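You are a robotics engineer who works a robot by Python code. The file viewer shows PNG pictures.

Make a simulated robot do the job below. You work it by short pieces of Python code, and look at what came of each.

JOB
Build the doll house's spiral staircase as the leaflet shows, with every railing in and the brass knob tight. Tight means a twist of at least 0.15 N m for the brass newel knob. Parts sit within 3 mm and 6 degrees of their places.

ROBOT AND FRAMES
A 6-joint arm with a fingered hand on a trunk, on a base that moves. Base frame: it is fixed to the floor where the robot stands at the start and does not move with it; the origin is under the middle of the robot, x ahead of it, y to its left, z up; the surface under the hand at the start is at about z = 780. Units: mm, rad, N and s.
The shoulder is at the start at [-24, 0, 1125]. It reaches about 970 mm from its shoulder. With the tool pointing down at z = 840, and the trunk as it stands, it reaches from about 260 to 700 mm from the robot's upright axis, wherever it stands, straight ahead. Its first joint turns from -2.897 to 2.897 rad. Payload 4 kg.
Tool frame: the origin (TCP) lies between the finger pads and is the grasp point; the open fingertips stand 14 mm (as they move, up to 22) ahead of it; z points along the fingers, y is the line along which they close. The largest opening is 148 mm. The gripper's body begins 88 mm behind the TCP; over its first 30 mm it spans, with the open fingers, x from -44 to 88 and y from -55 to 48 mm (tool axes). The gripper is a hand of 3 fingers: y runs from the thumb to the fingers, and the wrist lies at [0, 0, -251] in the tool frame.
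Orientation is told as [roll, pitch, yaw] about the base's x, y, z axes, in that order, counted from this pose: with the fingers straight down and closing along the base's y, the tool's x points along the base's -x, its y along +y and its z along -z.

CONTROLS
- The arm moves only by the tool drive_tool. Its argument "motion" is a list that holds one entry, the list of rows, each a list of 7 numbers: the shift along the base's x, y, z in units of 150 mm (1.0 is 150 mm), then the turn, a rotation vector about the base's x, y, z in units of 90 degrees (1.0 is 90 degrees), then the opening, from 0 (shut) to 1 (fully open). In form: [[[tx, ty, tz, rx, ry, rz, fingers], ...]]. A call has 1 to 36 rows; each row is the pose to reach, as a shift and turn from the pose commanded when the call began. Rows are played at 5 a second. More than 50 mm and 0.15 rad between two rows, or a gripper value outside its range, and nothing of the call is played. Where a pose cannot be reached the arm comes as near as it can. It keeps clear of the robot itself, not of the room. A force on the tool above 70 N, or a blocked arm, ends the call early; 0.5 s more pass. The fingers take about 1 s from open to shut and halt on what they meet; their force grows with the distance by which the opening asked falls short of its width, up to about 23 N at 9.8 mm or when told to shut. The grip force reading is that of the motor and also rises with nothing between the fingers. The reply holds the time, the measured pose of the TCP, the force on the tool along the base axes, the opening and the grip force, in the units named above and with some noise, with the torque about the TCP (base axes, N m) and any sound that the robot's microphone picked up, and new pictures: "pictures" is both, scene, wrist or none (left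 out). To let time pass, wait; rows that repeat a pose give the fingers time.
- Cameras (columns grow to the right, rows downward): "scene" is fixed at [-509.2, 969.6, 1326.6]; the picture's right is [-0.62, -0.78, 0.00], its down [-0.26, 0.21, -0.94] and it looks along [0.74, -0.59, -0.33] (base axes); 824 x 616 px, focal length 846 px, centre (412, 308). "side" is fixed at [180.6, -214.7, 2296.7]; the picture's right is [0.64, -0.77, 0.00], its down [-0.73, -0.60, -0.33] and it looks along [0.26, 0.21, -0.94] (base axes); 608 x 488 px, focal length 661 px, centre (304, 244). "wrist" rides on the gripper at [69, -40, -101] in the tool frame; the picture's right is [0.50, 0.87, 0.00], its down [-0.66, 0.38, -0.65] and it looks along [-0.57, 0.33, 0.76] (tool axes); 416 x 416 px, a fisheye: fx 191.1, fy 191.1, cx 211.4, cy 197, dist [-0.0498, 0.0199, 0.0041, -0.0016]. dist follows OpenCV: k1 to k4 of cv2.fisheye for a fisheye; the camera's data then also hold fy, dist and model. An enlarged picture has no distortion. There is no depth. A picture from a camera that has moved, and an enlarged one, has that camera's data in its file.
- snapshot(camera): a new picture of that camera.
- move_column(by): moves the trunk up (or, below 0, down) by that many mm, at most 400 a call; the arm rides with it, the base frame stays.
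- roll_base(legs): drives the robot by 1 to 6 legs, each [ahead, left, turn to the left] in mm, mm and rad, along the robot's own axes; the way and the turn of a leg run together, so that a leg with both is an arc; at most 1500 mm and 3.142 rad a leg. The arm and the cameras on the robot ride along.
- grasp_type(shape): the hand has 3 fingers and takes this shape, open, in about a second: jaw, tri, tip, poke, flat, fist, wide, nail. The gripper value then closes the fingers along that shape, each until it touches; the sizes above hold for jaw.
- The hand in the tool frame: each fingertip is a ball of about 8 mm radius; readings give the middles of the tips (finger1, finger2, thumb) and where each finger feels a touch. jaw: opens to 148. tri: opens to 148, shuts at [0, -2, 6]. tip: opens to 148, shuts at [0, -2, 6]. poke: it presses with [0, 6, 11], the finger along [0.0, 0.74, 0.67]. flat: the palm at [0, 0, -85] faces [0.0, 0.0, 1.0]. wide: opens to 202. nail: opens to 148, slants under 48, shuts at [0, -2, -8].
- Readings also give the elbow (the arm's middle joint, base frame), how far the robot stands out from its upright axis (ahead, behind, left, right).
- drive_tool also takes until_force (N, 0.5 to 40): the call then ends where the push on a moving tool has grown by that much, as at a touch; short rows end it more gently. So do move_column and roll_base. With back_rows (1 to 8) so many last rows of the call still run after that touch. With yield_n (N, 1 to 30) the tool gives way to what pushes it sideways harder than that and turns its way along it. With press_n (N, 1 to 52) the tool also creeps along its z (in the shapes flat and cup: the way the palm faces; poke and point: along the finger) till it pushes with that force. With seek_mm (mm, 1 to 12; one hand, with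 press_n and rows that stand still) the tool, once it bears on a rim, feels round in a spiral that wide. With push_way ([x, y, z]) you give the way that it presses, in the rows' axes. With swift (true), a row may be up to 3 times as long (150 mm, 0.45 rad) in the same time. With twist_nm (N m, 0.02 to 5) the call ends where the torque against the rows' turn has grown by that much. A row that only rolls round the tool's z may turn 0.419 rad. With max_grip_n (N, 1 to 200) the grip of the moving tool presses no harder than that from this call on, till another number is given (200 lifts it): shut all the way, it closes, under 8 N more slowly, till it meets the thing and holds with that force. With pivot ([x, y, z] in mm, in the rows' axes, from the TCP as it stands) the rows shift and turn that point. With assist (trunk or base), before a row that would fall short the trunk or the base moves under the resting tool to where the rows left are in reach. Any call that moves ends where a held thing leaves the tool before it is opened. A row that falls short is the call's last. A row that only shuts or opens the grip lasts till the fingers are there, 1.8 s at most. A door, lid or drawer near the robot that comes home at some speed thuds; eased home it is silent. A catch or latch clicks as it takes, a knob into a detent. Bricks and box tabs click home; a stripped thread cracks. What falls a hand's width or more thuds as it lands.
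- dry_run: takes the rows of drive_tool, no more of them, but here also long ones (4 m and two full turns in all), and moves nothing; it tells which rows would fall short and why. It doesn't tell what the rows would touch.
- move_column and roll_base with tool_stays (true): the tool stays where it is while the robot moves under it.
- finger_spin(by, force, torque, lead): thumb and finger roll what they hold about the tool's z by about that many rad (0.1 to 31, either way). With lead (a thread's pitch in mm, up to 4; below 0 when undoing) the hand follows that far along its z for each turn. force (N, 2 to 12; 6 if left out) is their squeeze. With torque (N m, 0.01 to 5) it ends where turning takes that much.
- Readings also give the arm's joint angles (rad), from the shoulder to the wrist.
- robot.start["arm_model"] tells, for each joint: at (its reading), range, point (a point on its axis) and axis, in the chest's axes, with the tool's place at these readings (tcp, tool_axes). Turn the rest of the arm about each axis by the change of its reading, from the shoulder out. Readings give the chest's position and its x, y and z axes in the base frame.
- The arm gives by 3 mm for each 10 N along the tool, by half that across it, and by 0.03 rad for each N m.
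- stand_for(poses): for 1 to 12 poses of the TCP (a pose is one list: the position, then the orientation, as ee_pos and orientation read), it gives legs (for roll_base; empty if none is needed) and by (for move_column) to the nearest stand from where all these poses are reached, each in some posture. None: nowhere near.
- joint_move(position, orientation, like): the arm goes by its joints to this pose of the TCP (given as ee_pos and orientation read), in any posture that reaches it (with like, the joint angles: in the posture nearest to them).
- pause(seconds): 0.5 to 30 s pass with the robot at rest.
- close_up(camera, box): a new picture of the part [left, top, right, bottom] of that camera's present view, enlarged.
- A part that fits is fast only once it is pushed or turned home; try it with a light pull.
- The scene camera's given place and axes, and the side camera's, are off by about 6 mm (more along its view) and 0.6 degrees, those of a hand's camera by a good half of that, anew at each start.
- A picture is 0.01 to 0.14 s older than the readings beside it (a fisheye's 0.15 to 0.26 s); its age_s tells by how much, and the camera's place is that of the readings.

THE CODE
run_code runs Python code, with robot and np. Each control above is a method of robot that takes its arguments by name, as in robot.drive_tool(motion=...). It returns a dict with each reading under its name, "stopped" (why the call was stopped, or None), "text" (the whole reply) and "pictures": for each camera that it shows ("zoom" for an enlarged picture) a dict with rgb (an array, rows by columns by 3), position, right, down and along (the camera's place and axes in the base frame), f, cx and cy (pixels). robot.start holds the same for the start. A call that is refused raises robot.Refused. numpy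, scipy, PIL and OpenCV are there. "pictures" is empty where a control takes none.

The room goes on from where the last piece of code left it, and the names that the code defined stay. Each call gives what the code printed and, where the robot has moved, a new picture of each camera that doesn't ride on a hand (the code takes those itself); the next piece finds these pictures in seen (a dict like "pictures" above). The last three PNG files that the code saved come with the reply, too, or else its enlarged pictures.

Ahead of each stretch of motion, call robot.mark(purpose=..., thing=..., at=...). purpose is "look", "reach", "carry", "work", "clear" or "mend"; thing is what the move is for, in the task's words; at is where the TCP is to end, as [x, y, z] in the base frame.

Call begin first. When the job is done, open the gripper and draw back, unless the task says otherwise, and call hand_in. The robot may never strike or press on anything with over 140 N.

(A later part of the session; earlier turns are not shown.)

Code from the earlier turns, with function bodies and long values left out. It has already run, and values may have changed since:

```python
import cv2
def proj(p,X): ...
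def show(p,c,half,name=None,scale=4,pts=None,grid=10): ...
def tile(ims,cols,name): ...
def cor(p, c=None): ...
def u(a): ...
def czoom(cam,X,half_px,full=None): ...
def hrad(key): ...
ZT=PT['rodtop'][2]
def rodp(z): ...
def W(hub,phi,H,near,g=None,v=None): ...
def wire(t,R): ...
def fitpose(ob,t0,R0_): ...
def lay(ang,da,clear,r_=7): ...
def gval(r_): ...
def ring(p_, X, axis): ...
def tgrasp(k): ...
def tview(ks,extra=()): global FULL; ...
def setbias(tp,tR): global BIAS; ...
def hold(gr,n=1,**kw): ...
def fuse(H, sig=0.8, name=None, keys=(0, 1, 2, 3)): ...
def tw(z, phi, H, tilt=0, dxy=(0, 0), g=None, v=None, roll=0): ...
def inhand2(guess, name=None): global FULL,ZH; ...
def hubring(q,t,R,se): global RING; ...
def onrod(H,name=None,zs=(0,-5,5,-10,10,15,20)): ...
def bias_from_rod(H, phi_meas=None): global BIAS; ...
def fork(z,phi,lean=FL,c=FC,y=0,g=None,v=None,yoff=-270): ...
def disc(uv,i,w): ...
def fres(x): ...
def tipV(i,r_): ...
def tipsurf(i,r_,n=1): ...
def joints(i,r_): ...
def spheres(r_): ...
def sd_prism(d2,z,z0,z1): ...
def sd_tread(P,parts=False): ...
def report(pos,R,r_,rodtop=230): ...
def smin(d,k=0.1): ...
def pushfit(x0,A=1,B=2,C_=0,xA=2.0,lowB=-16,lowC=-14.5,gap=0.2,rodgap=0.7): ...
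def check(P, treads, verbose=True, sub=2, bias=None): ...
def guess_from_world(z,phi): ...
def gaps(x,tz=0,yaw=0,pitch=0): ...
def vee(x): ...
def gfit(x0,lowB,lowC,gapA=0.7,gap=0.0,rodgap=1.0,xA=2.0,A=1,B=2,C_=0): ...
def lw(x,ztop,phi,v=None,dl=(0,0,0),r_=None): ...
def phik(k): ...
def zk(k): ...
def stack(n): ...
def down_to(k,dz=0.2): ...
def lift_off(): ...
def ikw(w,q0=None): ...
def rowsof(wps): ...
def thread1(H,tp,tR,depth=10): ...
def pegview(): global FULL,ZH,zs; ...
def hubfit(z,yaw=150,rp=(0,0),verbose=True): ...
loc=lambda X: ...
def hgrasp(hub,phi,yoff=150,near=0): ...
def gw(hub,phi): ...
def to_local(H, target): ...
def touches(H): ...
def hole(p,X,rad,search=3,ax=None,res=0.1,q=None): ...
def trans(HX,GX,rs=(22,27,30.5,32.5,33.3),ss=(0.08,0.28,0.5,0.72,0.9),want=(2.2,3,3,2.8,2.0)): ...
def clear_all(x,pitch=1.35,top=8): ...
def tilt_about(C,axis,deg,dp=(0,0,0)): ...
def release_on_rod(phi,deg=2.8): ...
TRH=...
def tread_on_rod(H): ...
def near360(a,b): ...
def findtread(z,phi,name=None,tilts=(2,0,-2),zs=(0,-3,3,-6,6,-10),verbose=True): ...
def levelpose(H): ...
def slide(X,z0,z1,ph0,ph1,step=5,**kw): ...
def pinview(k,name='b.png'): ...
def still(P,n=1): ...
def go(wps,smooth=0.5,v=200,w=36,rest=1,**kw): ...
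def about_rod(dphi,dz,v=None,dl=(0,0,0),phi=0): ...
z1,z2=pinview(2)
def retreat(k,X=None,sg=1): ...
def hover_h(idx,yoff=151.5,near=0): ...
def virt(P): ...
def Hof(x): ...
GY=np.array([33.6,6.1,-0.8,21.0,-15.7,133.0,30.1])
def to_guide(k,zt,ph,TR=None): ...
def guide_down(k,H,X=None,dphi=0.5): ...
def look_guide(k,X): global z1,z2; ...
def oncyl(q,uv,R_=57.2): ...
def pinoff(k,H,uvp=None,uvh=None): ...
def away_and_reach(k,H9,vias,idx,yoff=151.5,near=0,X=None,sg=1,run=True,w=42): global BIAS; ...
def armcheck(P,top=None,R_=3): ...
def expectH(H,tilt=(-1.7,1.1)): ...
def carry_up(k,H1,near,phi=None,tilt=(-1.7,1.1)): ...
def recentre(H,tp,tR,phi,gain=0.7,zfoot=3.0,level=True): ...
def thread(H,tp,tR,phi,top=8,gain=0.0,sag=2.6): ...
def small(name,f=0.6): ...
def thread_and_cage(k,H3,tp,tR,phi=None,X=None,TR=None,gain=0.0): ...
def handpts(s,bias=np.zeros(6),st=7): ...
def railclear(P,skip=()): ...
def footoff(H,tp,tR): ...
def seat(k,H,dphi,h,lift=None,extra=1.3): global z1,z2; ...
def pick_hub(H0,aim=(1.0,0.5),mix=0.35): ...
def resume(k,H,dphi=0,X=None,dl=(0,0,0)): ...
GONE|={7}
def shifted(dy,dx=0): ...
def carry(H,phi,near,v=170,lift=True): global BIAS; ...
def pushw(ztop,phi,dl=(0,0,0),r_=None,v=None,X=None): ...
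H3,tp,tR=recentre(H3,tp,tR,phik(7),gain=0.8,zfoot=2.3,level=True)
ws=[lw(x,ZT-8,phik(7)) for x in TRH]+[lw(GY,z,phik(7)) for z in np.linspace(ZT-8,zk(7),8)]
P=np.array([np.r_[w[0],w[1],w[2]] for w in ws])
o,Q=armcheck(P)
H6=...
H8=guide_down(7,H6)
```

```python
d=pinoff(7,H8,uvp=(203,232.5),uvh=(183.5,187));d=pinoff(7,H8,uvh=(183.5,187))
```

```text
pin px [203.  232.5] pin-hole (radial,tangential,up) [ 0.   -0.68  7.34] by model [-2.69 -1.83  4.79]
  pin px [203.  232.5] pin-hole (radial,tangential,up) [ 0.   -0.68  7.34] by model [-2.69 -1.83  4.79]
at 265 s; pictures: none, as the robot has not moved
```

```python
H9=seat(7,H8,0.68,7.3)
```

```text
t 268.4 stop stopped in row 12: the force on the tool changed by as much as was asked; the commanded pose now lies on the row's line, as far along as the tool got p [428.1 199.9 930.5] rpy [ 17.59 -12.78 109.89] F [-0.2, 1.4, 2.5] T [-0.06, 0.03, -0.02] w 48.7 gf 0.1
t: 268.4
ee_pos: [428.1, 199.9, 930.5]
orientation: [0.307, -0.223, 1.918]
force: [-0.2, 1.4, 2.5]
torque: [-0.06, 0.03, -0.02]
grip_width: 48.7
gripper_force: 0.1
shape: jaw
fingertips: [[28.7, 17.2, 5.9], [-28.0, 15.6, 6.0], [0.5, -32.9, 5.8]]
touch: [[30.2, 12.2, 15.4], -, -]
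joint angles: [-0.159, 0.454, 0.0, 1.454, 0.126, 1.396, 2.878]
elbow: [206.1, 119.9, 1302.7]
joints allow a turn about t
[[30.2, 12.2, 15.4], None, None]
  feats [1, 2, 3, 0] res 0.04 tool in tread [34.52  7.67 -4.26] [ 17.11 -12.09 135.78]
  tread at [  1.07  -1.94 934.59] [  0.17   0.86 -25.82]
want 933.8664829286944 -24.69999999999999
at 268 s; pictures: scene, side, b.png
```

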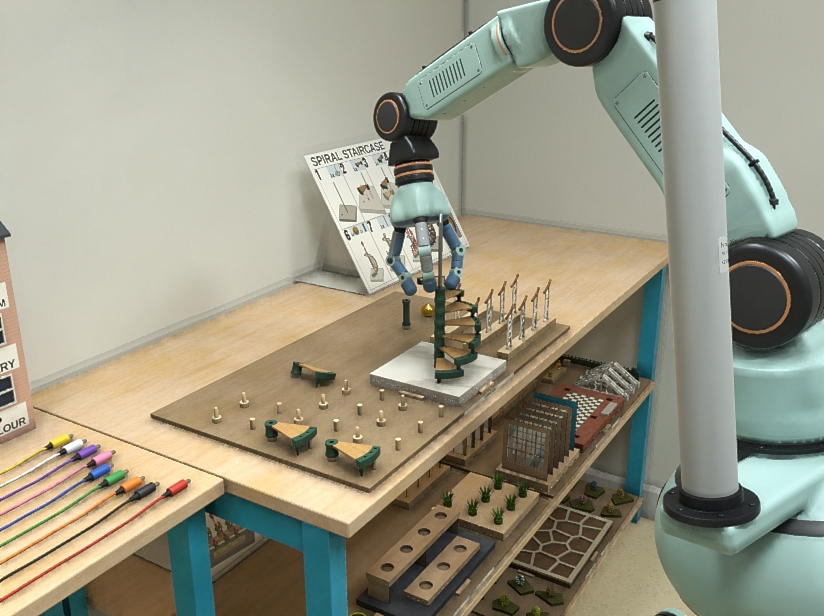

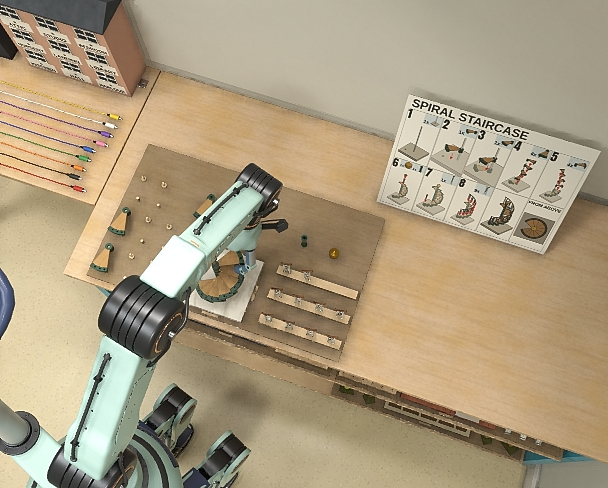

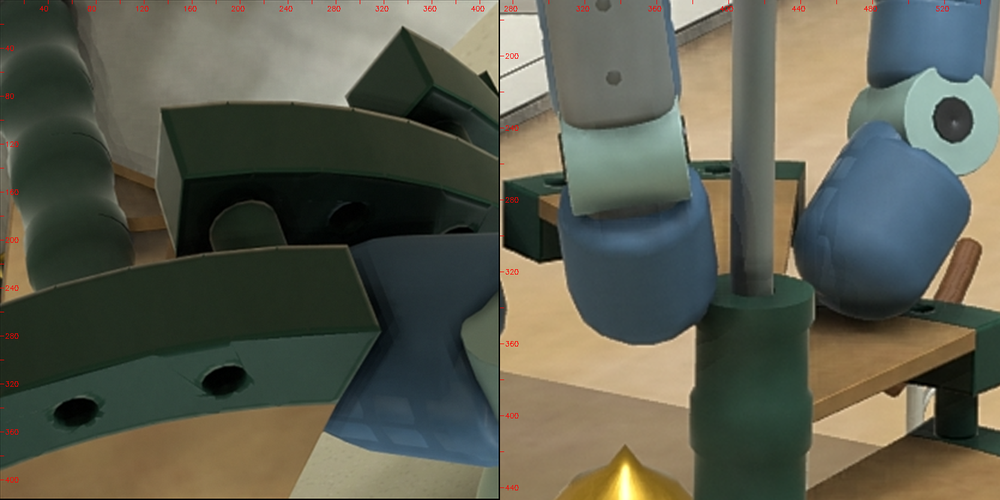

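```python
GONE.add(0)
Xs=np.r_[levelpose(H9),32];Xs[5]=near360(Xs[5],133);print(Xs)
wr=retreat(7,Xs);print(wr[-1])
vias=[(np.array([470,235,990]),np.array([8,-6,-232]),gval(30)),(np.array([462,320,975]),np.array([0,0,-170]),gval(26)),(np.array([410,440,915]),np.array([0,0,-65]),gval(20.5))]
away_and_reach(7,H9,vias,2,X=Xs,run=False)
```

```text
[ 34.58   7.66  -4.76  17.6  -12.82 135.68  32.  ]
(array([452.18, 194.62, 965.64]), array([  17.29,  -12.6 , -249.34]), 0.3621621621621621, 140)
  bias [-0.55  0.49 -0.33  0.01 -0.04 -0.04]
retreat [[2.2, 2.9, 3.9, 7.1, 12.4], [-1.4, -0.4, -0.5, 5.7, 13.8]]
way 33 [15.5 18.1]
at 268 s; pictures: none, as the robot has not moved
```

```python
H0=away_and_reach(7,H9,vias,2,X=Xs,w=42);small('a.png');small('b.png',0.8)
```

```text
bias [-0.55  0.49 -0.33  0.01 -0.04 -0.04]
retreat [[2.2, 2.9, 3.9, 7.1, 12.4], [-1.4, -0.4, -0.5, 5.7, 13.8]]
way 33 [15.5 18.1]
t 269.9 stop None p [449.4 193.7 966.5] rpy [ 17.65 -12.72 111.15] F [-0.1, 0.1, -0.2] T [0.02, -0.03, 0.0] w 54.8 gf 0.0
  err [-0.51 -1.32  1.06] [0.06 0.06 0.14] q [-0.15, 0.473, 0.0, 1.307, 0.112, 1.525, 2.866]
t 276.9 stop None p [377.2 504.8 835.9] rpy [ 0.17  0.11 -8.31] F [-0.2, 0.0, -0.3] T [0.04, 0.01, -0.01] w 26.4 gf 0.1
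  err [-0.17 -1.37  0.76] [ 0.17  0.11 -0.09] q [-0.794, 0.661, 0.0, 1.41, -0.164, 0.946, -0.545]
  tread holes [(0, 0.97), (1, 0.98), (2, 0.97), (3, 0.96)] res 0.07
  tool in tread [-0.2   0.65 19.84] [ -0.4    0.18 151.49]
at 277 s; pictures: scene, side, a.png, b.png
```

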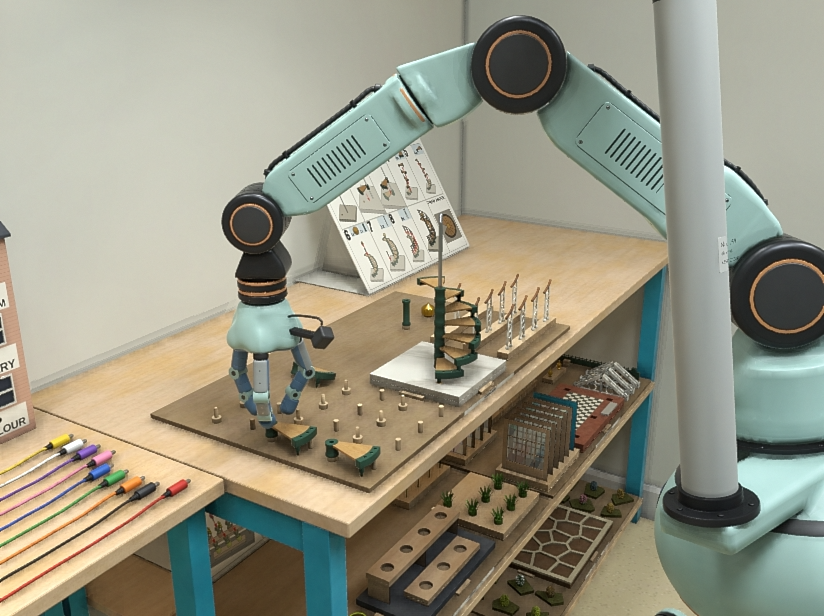

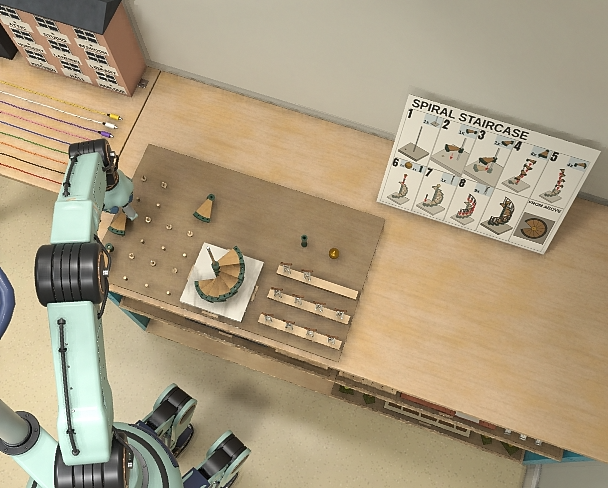

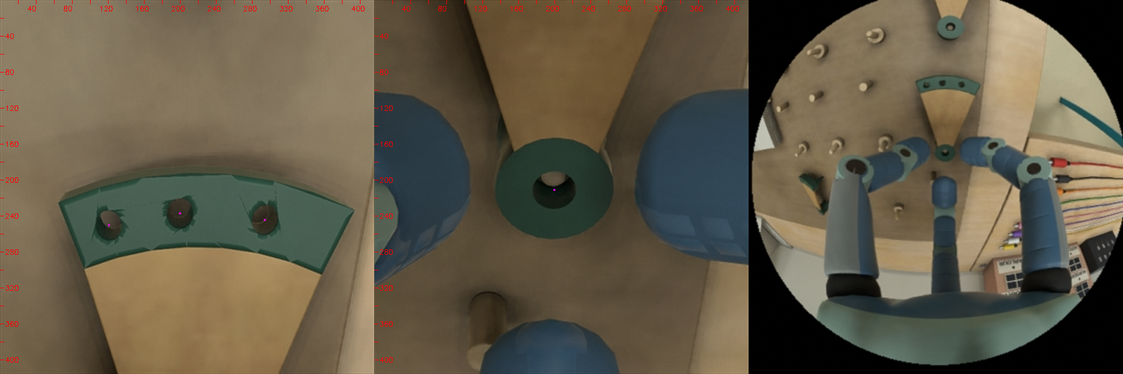

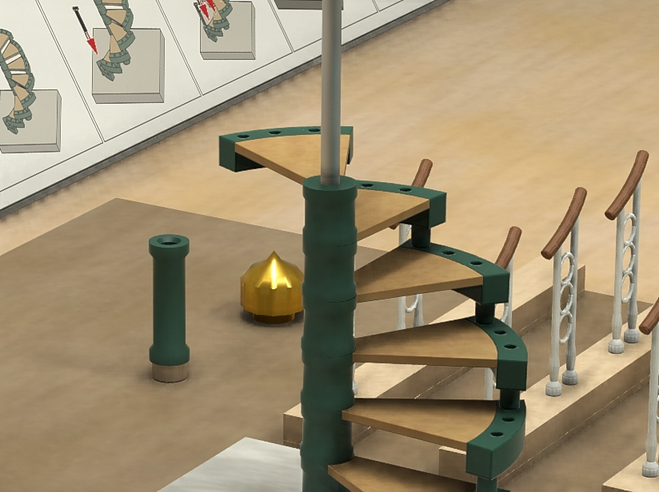

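```python
H1=pick_hub(H0,mix=0.5)
if H1 is not None:
    o=carry_up(8,H1,-203,tilt=(0,1.5))
    if o: H3,tp,tR=o;print(footoff(H3,tp,tR));small('a.png');small('b.png')
```

```text
t 278.2 stop None p [376.1 504.8 809.4] rpy [ 0.17  0.23 -8.42] F [-0.1, -0.3, 0.1] T [0.01, 0.04, 0.01] w 26.4 gf 0.0
  err [-0.35 -0.97 -0.09] [ 0.17  0.23 -0.2 ] q [-0.789, 0.696, 0.0, 1.428, -0.169, 0.894, -0.538]
  tread holes [(0, 0.97), (1, 0.98), (2, 0.98), (3, 0.96)] res 0.34
  tool in tread [ 1.34  0.71 -5.55] [ -0.54   0.29 151.28]
t 279.6 stop None p [376.4 504.9 809.5] rpy [ 0.17  0.11 -8.42] F [0.0, 0.3, 0.1] T [-0.02, 0.03, 0.0] w 13.4 gf 7.0
  err [-0.05 -0.87  0.01] [ 0.17  0.11 -0.2 ] q [-0.789, 0.696, 0.0, 1.428, -0.169, 0.894, -0.538]
  tread holes [(0, 0.96), (1, 0.98), (2, 0.98), (3, 0.96)] res 0.18
  tool in tread [ 1.15  0.57 -7.  ] [ -0.8    0.2  152.36]
  tip radii [13.8 14.4 13. ] touch in tread [[5.4, -5.8, -13.4], [-7.8, 0.1, -12.7], [4.7, 6.8, -12.6]]
32 hand-rod [51. 40. 28. 20. 16.  9.  4.  2.] tread-rod [59, 47, 35, 27, 22, 16, 12, 10]
  arm-rod 178.0 ik res 0.0 q min [-0.8   0.02  0.    1.41 -0.17  0.9  -0.54] max [-0.31  0.7   0.    1.68 -0.08  1.3   2.29]
t 286.3 stop None p [ 393.5  208.  1062.5] rpy [  0.06   1.72 157.74] F [-1.0, -0.2, -0.3] T [-0.03, -0.01, 0.01] w 13.2 gf 7.1
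  err [-0.34 -1.03 -0.41] [0.06 0.22 0.07] q [-0.314, 0.019, 0.0, 1.689, -0.086, 1.232, 2.295]
  tread holes [(0, 0.99), (1, 0.97), (2, 0.96), (3, 0.97)] res 0.26
  tool in tread [ 1.18  1.16 -7.19] [  1.01   0.61 152.26]
  tip radii [13.8 15.9 13. ] touch in tread [[4.4, -6.5, -13.2], [-9.0, -1.2, -13.6], [4.8, 6.8, -12.4]]
  fuse [('scene', 0, 0.96), ('side', 1, 0.97)] x [ 0.1   0.85  0.27 -0.   -0.02  0.06] res 0.2
  hub-rod [-0.9  -1.29] z 1069.63 foot-rod [-0.43 -1.18] tread rpy [ 0.18 -1.52  5.62]
[-0.43 -1.18]
at 286 s; pictures: scene, side, a.png, b.png
```

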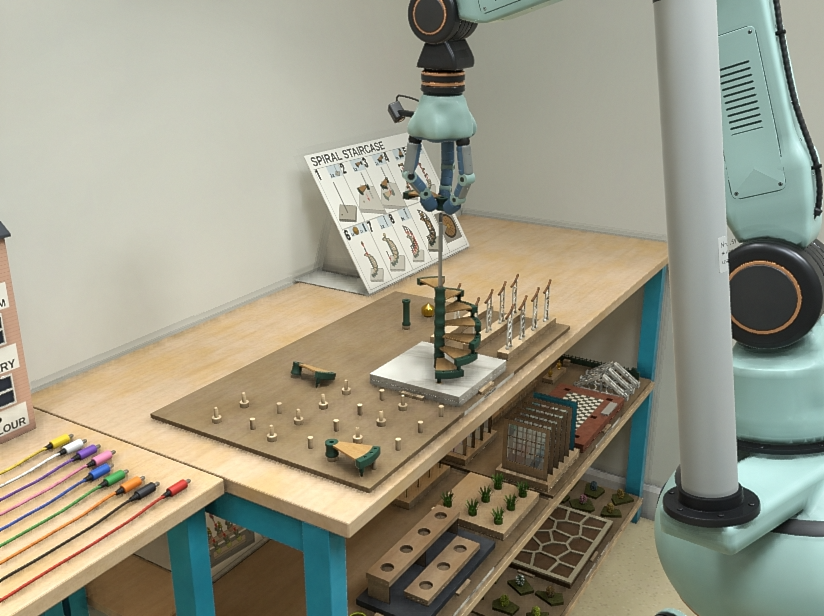

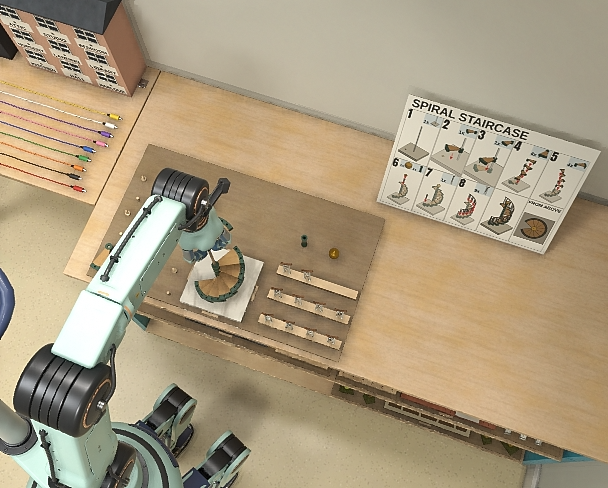

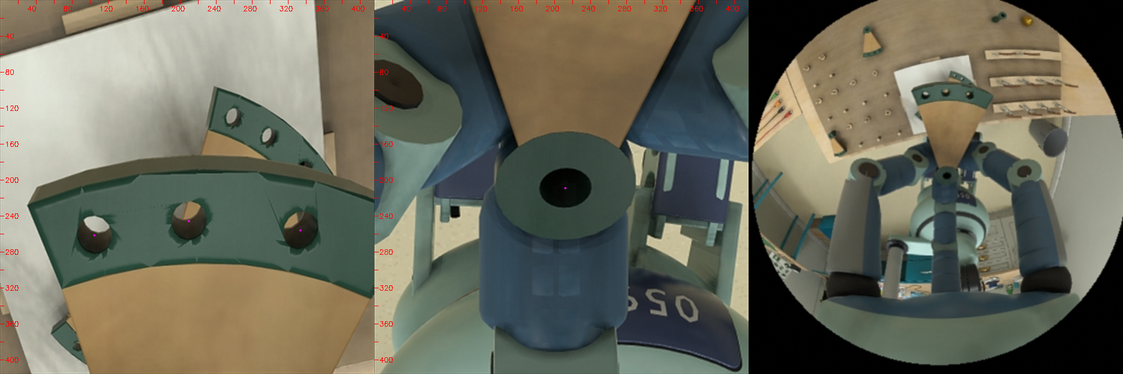

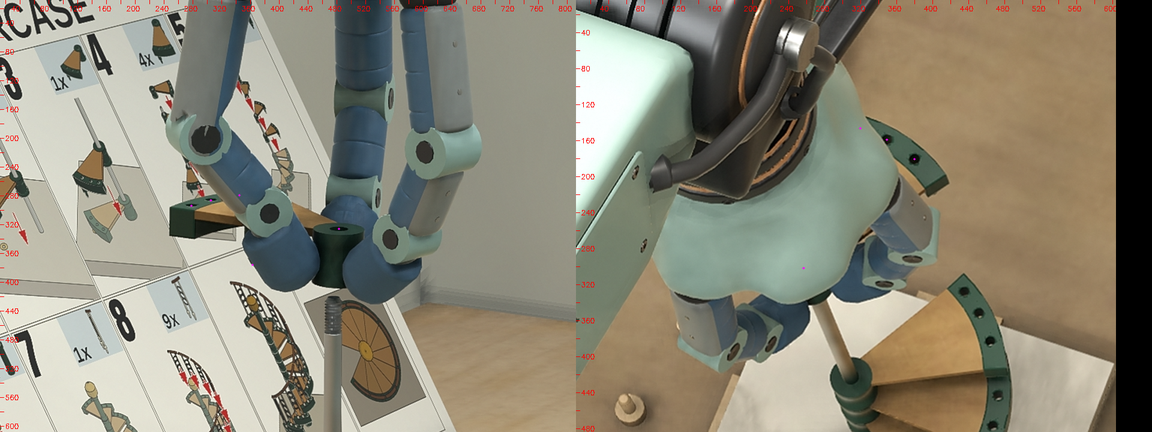

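```python
H3,tp,tR=recentre(H3,tp,tR,phik(8),gain=0.7,zfoot=2.3,level=True);fo=footoff(H3,tp,tR);print(fo);small('a.png');small('b.png')
```

```text
t 287.4 stop None p [ 393.7  209.8 1059.1] rpy [  0.97   0.46 157.51] F [0.4, -0.7, 1.2] T [0.02, 0.0, 0.0] w 13.2 gf 6.9
  err [-0.73 -0.12 -1.03] [0.1  0.21 0.15] q [-0.314, 0.04, 0.0, 1.665, -0.079, 1.262, 2.297]
  tread holes [(0, 0.99), (1, 0.97), (2, 0.96), (3, 0.97)] res 0.08
  tool in tread [ 1.16  1.13 -7.16] [  1.2    0.53 152.3 ]
  fuse [('scene', 0, 0.96), ('side', 1, 0.97)] x [-0.55 -0.09 -0.24 -0.   -0.01  0.03] res 0.2
  hub-rod [-0.37  0.14] z 1066.71 foot-rod [-0.38  0.23] tread rpy [ 0.29 -0.01  5.13]
[-0.38  0.23]
at 287 s; pictures: scene, side, a.png, b.png
```

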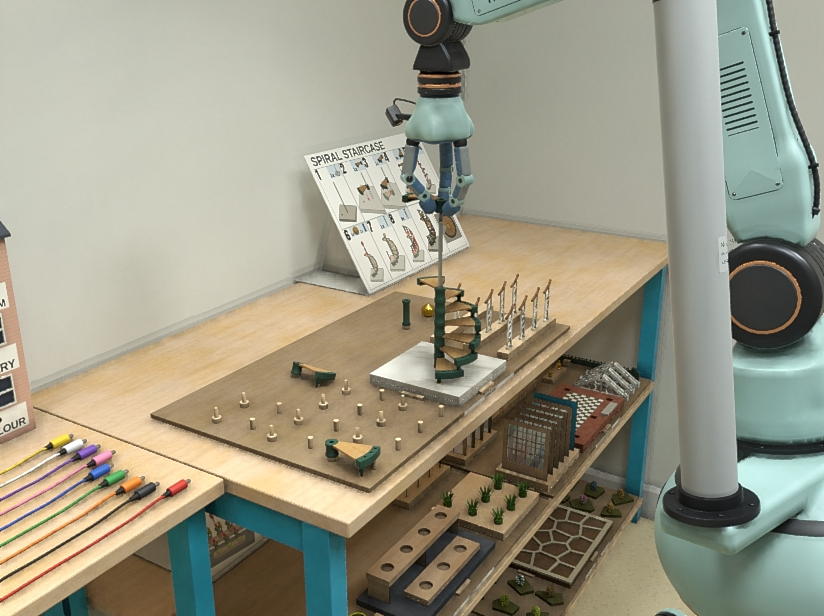

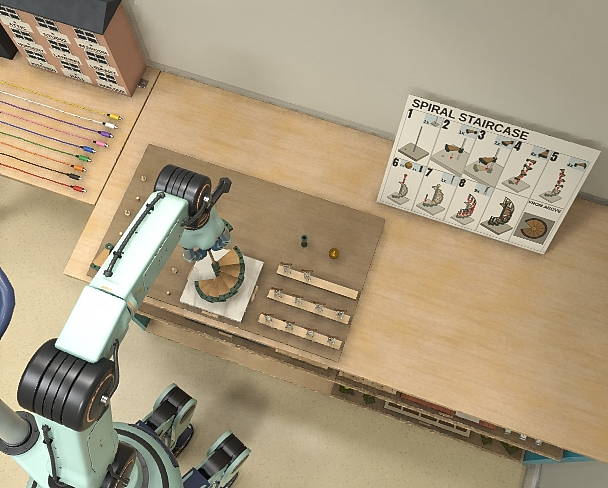

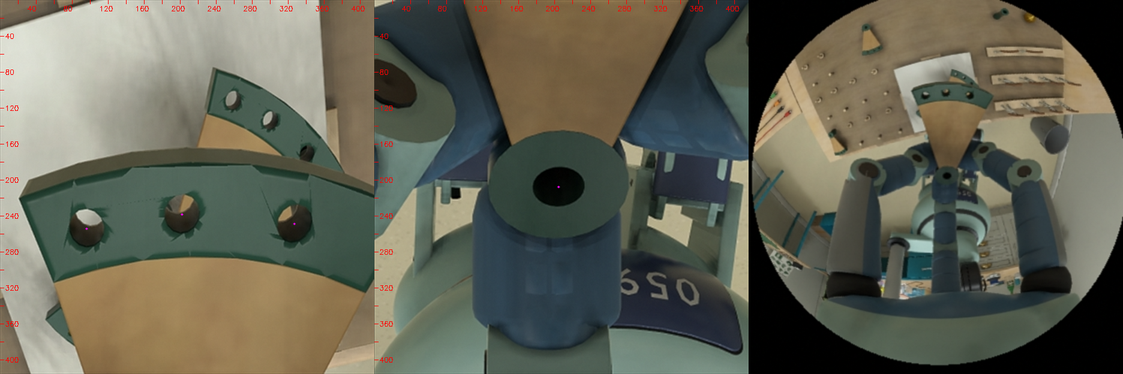

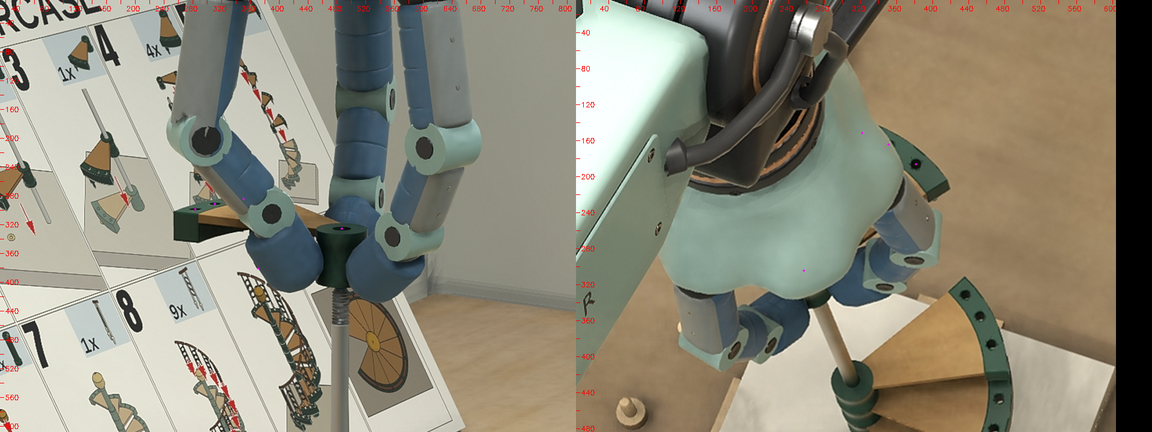

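```python
H6=thread_and_cage(8,H3,tp,tR,gain=0.3)
x=levelpose(H6);x[5]=near360(x[5],133);dd=x-GY[:6]
if np.abs(dd[:3]).max()<2.5 and abs(dd[5])<4:
    H8=guide_down(8,H6)
    small('a.png');small('b.png',0.75)
    try: d=pinoff(8,H8)
    except Exception as e: print(e)
```

```text
t 289.5 stop None p [ 393.7  208.2 1032.2] rpy [  2.12  -1.89 157.45] F [1.3, -1.5, 1.1] T [0.03, -0.02, 0.03] w 14.5 gf 7.1
  err [-0.91 -1.66  0.18] [0.02 0.17 0.12] q [-0.302, 0.087, 0.0, 1.684, -0.066, 1.239, 2.285]
  feats [1, 2, 3, 0] res 0.46 tool in tread [ 1.1   0.96 -7.43] [  1.94  -0.69 153.78]
  tip radii [13.3 15.  13. ] touch in tread [[4.8, -7.0, -11.8], [-7.5, 0.3, -13.1], [4.0, 6.6, -12.4]]
hub [ 1.33 -1.94 -6.02] [0.39 1.07 3.74]
  bias [-0.47 -0.27  0.64 -0.04  0.24  0.18]
t 292.3 stop None p [ 426.6  216.8 1037.7] rpy [ 20.91 -16.16 136.65] F [0.2, -0.7, 1.0] T [-0.01, 0.03, -0.01] w 51.6 gf 0.1
  err [-0.97 -0.37  0.24] [-0.12 -0.22  0.09] q [-0.269, 0.469, 0.0, 1.138, -0.01, 1.808, 2.553]
  feats [1, 2, 3, 0] res 0.27 tool in tread [32.74  7.9   0.59] [ 18.41 -13.9  135.32]
  tread at [   2.25   -0.81 1038.29] [-0.18  3.33  1.88]
[ 33.24   7.93  -1.35  20.98 -16.13 134.66] [-0.06  1.83  0.05 -0.02 -0.43  1.66]
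  bias [-1.53  0.41 -0.14 -0.06 -0.19 -0.02]
t 296.9 stop None p [426.4 217.  960. ] rpy [ 21.14 -15.53 138.71] F [0.2, 1.1, 0.7] T [-0.01, 0.0, -0.01] w 41.5 gf 0.1
  err [-0.72 -0.59 -1.11] [ 0.08 -0.02 -0.1 ] q [-0.276, 0.513, 0.0, 1.285, -0.033, 1.616, 2.531]
[None, [-21.9, 17.3, 13.5], None]
  feats [1, 2, 3, 0] res 0.15 tool in tread [32.53  6.08 -3.65] [ 20.99 -15.03 133.05]
  tread at [  0.49   0.23 964.62] [0.34 0.45 5.72]
[ 32.57   6.05  -3.87  21.1  -15.58 133.02] [-0.73 -0.05 -2.47  0.1   0.12  0.02]
  0 gap 1.24 at [ 41.7 -17.5  -3.6] rod 39.17 low -19.8
  1 gap -1.59 at [-0.1  6.8 -1.6] rod 0.87 low -4.8
  2 gap 0.95 at [57.5 22.  -9.4] rod None low -28.2
  rod clearance: fingers 7.3 body 27.1
  hole px [188.1 203.6] 0.89
  pin px [187.3 240.2] pin-hole (radial,tangential,up) [-0.01  1.49  5.86] by model [-0.67  1.21  5.23]
at 297 s; pictures: scene, side, a.png, b.png
```

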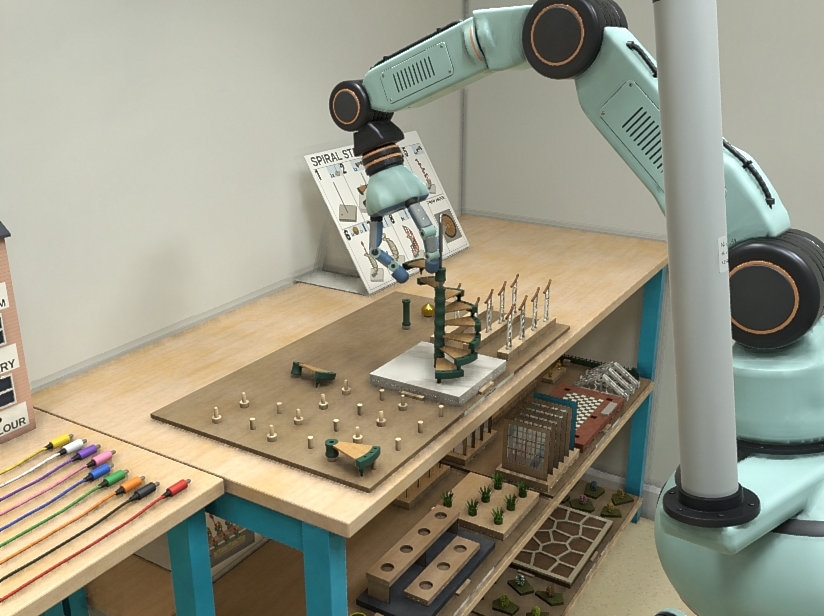

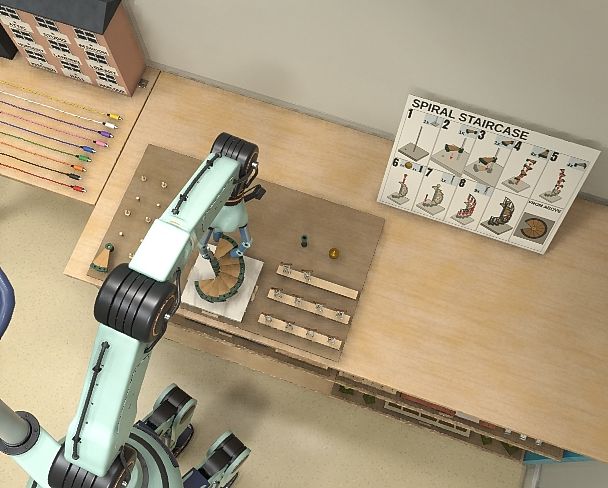

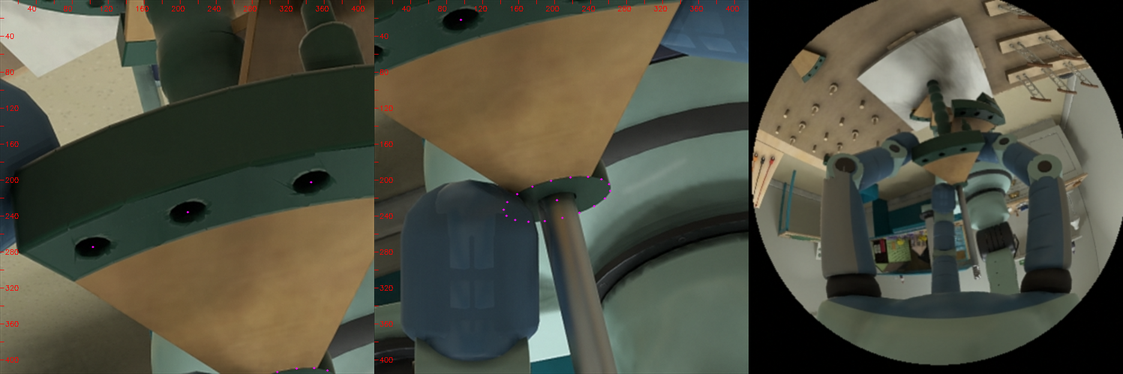

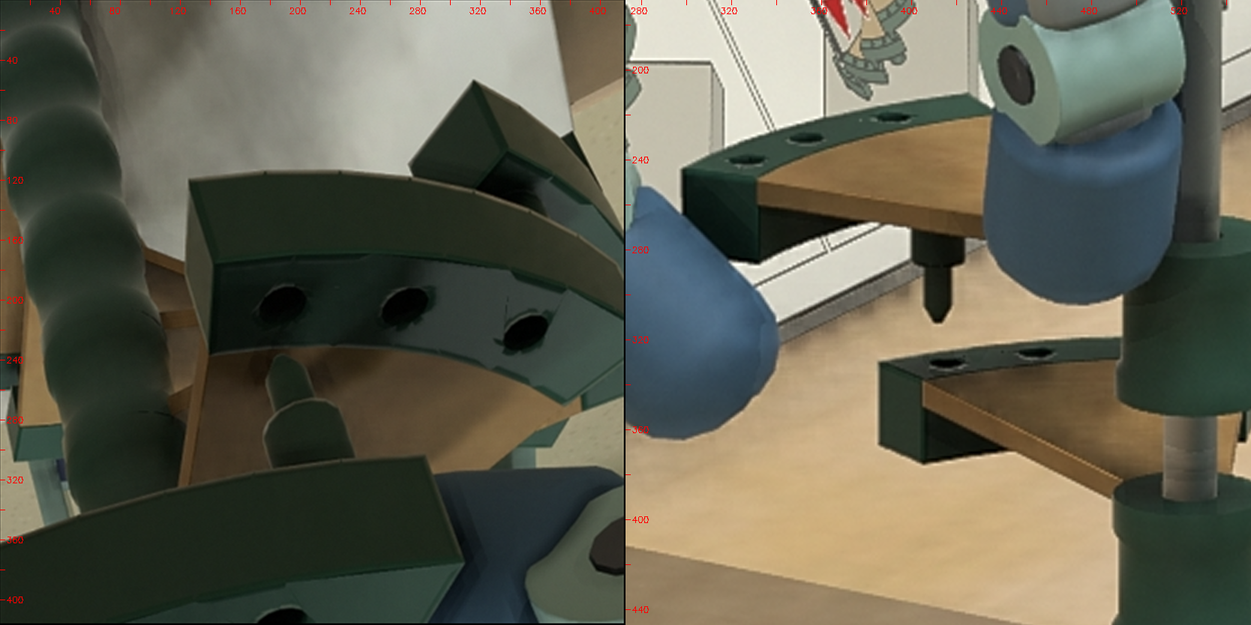

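```python
H9=seat(8,H8,-1.2,5.6)
```

```text
t 299.5 stop None p [426.5 216.1 949.3] rpy [ 17.53 -12.32 138.54] F [0.2, -0.2, 0.7] T [0.02, 0.07, -0.01] w 48.0 gf 0.0
  err [-1.02 -0.84 -0.18] [ 0.03 -0.14  0.07] q [-0.278, 0.464, 0.0, 1.381, -0.04, 1.487, 2.553]
[None, [-23.8, 19.9, 10.2], None]
  feats [1, 2, 3, 0] res 0.26 tool in tread [33.27  6.21 -2.79] [ 17.19 -11.36 134.26]
  tread at [  1.26  -1.17 953.46] [0.51 0.9  4.27]
want 951.8664829286944 5.300000000000011
at 300 s; pictures: scene, side, b.png
```

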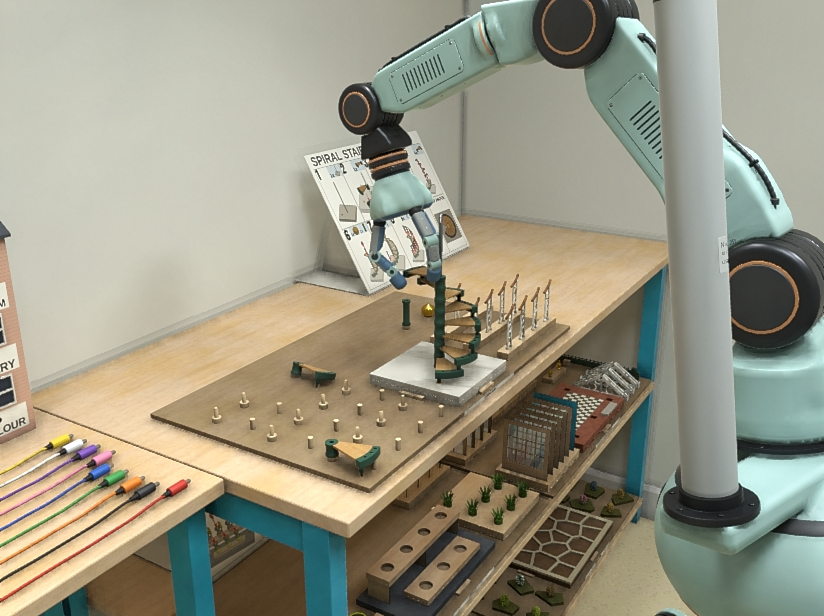

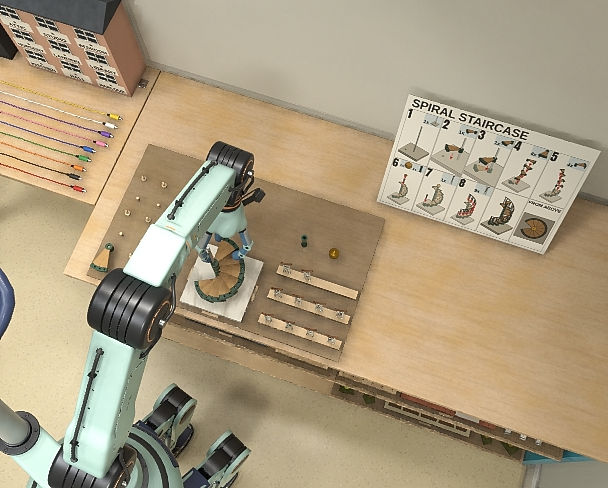

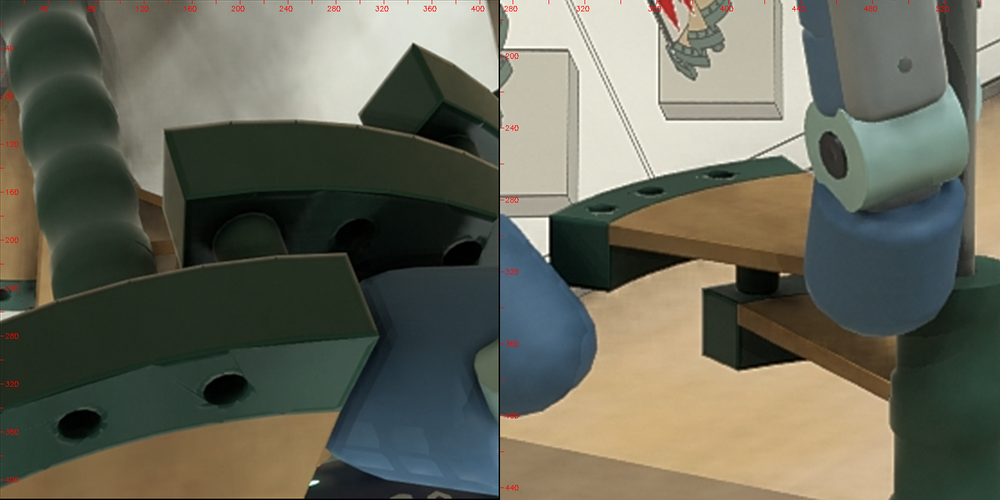

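```python
z=czoom('scene',rodp(zk(7)-6),69)
tile([show(z,(412,308),(200,280),None,2.5,proj(cor(z),np.array([rodp(zk(k))+8.45*u(141) for k in range(4,9)])),20),show(z2,(400,330),(100,100),None,7,None,20)],2,'a.png')
```

```text
at 300 s; pictures: none, as the robot has not moved
```

View a.png

```text
The path a.png is not an absolute path, it should start with `/`. Maybe you meant /a.png?
```

```python
import os
print(os.getcwd())
print(cv2.imread('a.png').shape)
```

```text
/workdir/runs/start0
(1400, 2800, 3)
at 300 s; pictures: none, as the robot has not moved
```

```python
small('a.png',0.65)
```

```text
at 300 s; pictures: a.png
```

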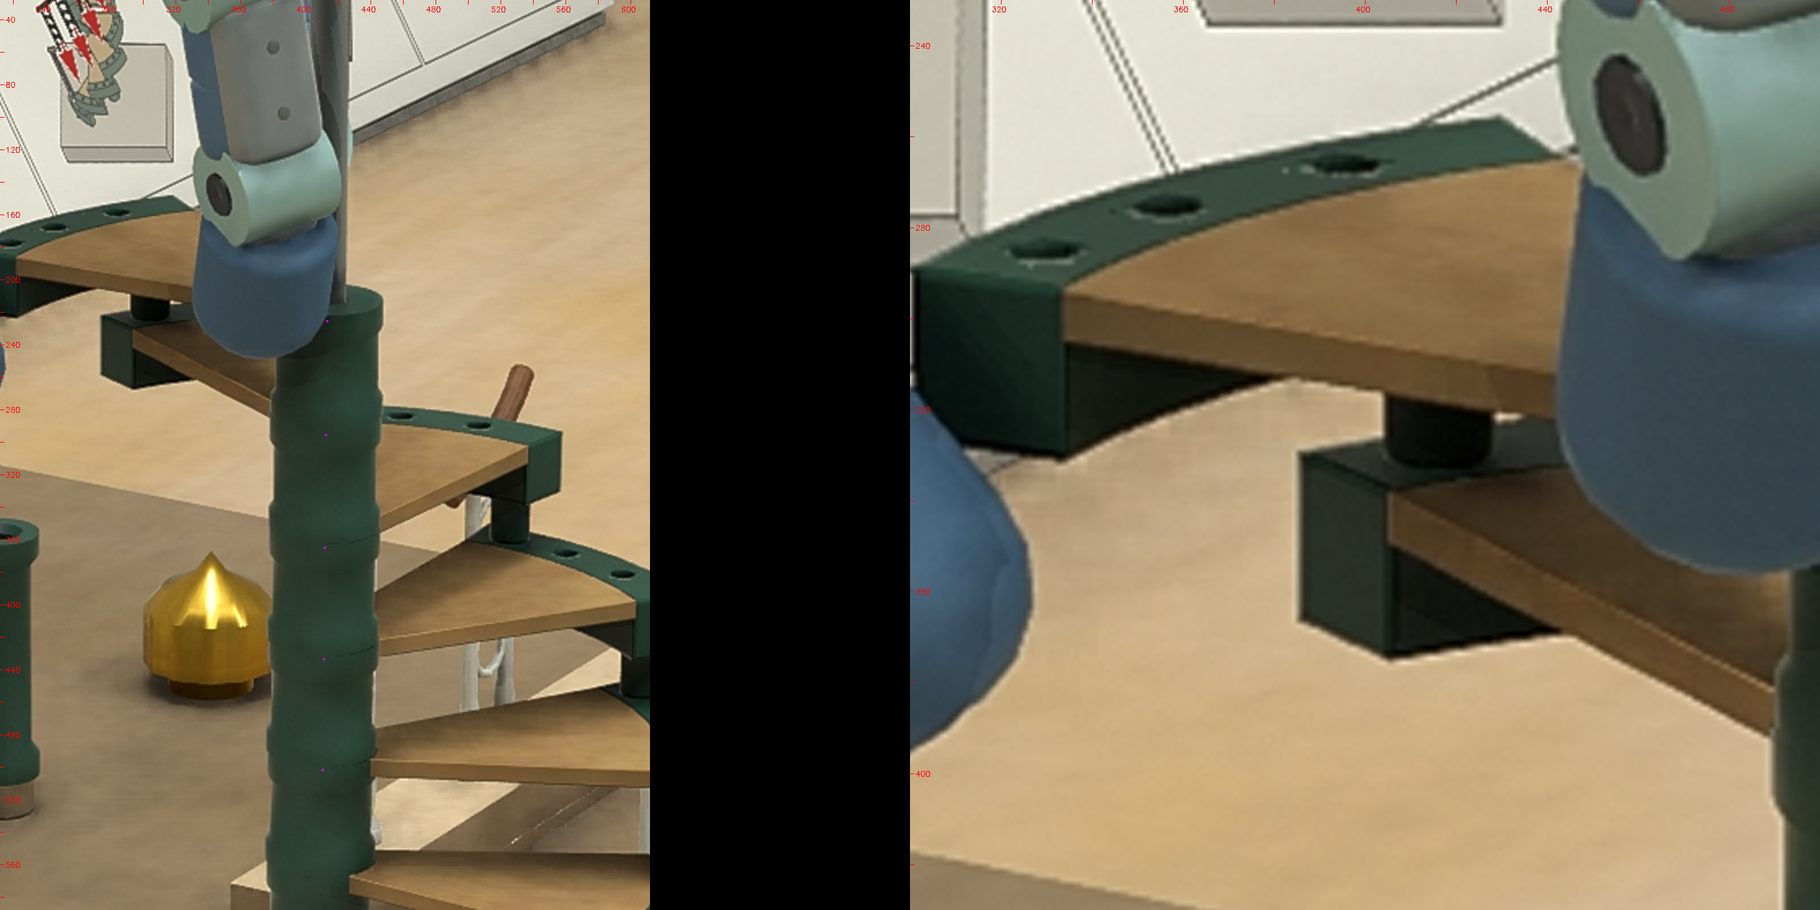

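```python
GONE.add(2)
Xs=np.r_[levelpose(H9),32];Xs[5]=near360(Xs[5],133);print(Xs)
print(retreat(8,Xs)[-1])
vias=[(np.array([452,268,1003]),np.array([8,-6,-203]),gval(30)),(np.array([412,350,975]),np.array([0,0,-145]),gval(26)),(np.array([325,435,905]),np.array([0,0,-55]),gval(20.5))]
H0=away_and_reach(8,H9,vias,6,X=Xs,w=42)
if H0 is not None: small('a.png');small('b.png',0.8)
```

```text
[ 33.36   6.15  -3.26  17.49 -12.35 134.2   32.  ]
(array([448.8 , 223.38, 984.75]), array([  17.54,  -12.16, -220.49]), 0.3621621621621621, 140)
  bias [-1.63  0.25  0.27 -0.01 -0.18 -0.  ]
retreat [[1.6, 2.5, 3.3, 6.2, 11.6], [-0.8, 1.9, 2.3, 8.3, 15.5]]
way 30 [15.1 18.9]
t 301.0 stop None p [448.2 223.2 985.7] rpy [ 17.36 -12.2  139.74] F [0.1, -0.6, 0.1] T [-0.04, 0.0, 0.0] w 52.3 gf 0.0
  err [-0.7  -0.34  1.37] [-0.14 -0.03  0.25] q [-0.284, 0.497, 0.0, 1.216, -0.045, 1.618, 2.536]
t 307.3 stop None p [284.3 472.  836.4] rpy [-0.11  0.   -8.25] F [-1.3, 0.6, 0.1] T [0.01, 0.02, 0.02] w 24.7 gf 0.0
  err [-0.81 -0.12  1.23] [-0.11  0.   -0.03] q [-0.88, 0.48, 0.0, 1.787, -0.211, 0.766, -0.403]
  tread holes [(0, 0.97), (1, 0.97), (2, 0.98), (3, 0.96)] res 0.11
  tool in tread [-0.2  -0.71 20.71] [ -0.49   0.27 151.55]
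at 307 s; pictures: scene, side, a.png, b.png
```

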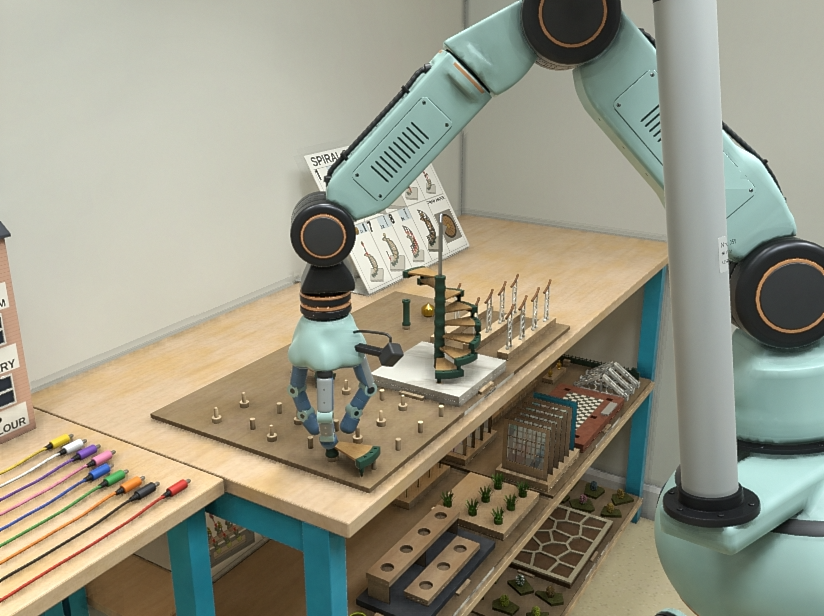

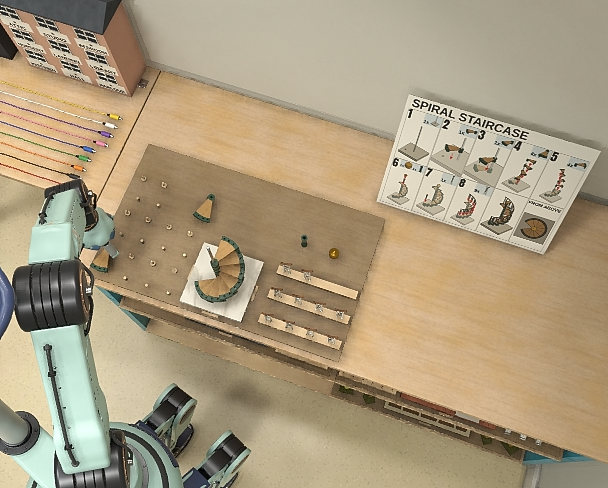

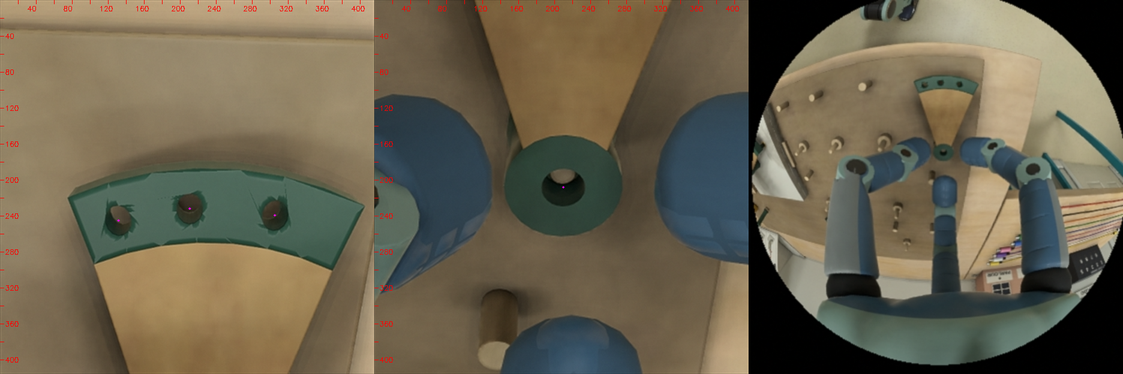

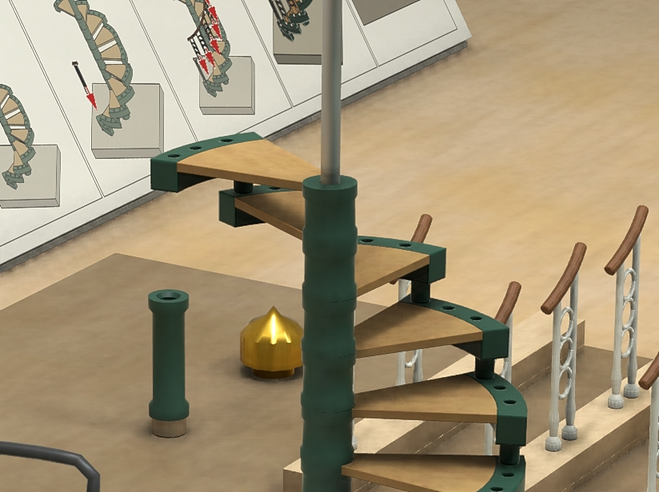

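```python
H1=pick_hub(H0,aim=(0.8,0.5),mix=0.6)
if H1 is not None:
    o=carry_up(9,H1,-173,tilt=(0.5,1.0))
    if o: H3,tp,tR=o;print(footoff(H3,tp,tR));small('a.png');small('b.png')
```

```text
t 308.8 stop None p [283.8 469.8 808.4] rpy [-0.11  0.   -8.25] F [0.0, 0.4, -0.1] T [-0.01, -0.04, -0.01] w 24.7 gf 0.0
  err [-0.79 -1.26 -0.24] [-0.11  0.   -0.03] q [-0.871, 0.525, 0.0, 1.803, -0.223, 0.705, -0.393]
  tread holes [(0, 0.97), (1, 0.97), (2, 0.98), (3, 0.96)] res 0.16
  tool in tread [ 1.68  0.47 -7.21] [ -0.47   0.15 151.46]
t 310.1 stop None p [283.9 470.  808.8] rpy [-0.11  0.   -8.25] F [0.9, 0.4, -0.4] T [0.02, 0.0, -0.05] w 13.6 gf 7.2
  err [-0.69 -1.06  0.16] [-0.11  0.   -0.03] q [-0.871, 0.525, 0.0, 1.803, -0.223, 0.705, -0.393]
  tread holes [(0, 0.96), (1, 0.98), (2, 0.98), (3, 0.96)] res 0.1
  tool in tread [ 0.96  0.2  -8.42] [ -0.38   0.1  151.85]
  tip radii [13.4 14.4 13.3] touch in tread [[4.0, -6.3, -13.9], [-8.1, -0.0, -14.4], [6.2, 7.0, -13.8]]
28 hand-rod [52. 40. 29. 20. 14.  8.  3.  2.] tread-rod [63, 48, 36, 27, 22, 16, 12, 10]
  arm-rod 198.0 ik res 0.0 q min [-0.88  0.01  0.    1.64 -0.22  0.71 -0.4 ] max [-0.31  0.52  0.    1.8  -0.07  1.29  1.77]
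t 316.0 stop None p [ 393.4  207.9 1060.8] rpy [   0.69    1.15 -172.92] F [-1.1, 0.1, -0.4] T [0.0, 0.03, 0.02] w 13.4 gf 7.2
  err [-0.15 -1.17 -0.68] [ 0.19  0.15 -0.07] q [-0.312, 0.023, 0.0, 1.686, -0.077, 1.237, 1.778]
  tread holes [(0, 0.99), (1, 0.97), (2, 0.97), (3, 0.97)] res 0.25
  tool in tread [ 0.93  0.39 -8.41] [  0.85   0.37 152.86]
  tip radii [13.8 14.5 13.3] touch in tread [[4.3, -8.0, -14.2], [-8.4, -0.5, -14.0], [4.4, 7.6, -13.2]]
  fuse [('scene', 0, 0.96)] x [ 0.07  0.22 -0.43  0.    0.    0.  ] res 0.1
  hub-rod [-0.26 -0.67] z 1069.27 foot-rod [-0.01 -0.59] tread rpy [-0.23 -0.77 34.24]
[-0.01 -0.59]
at 316 s; pictures: scene, side, a.png, b.png
```

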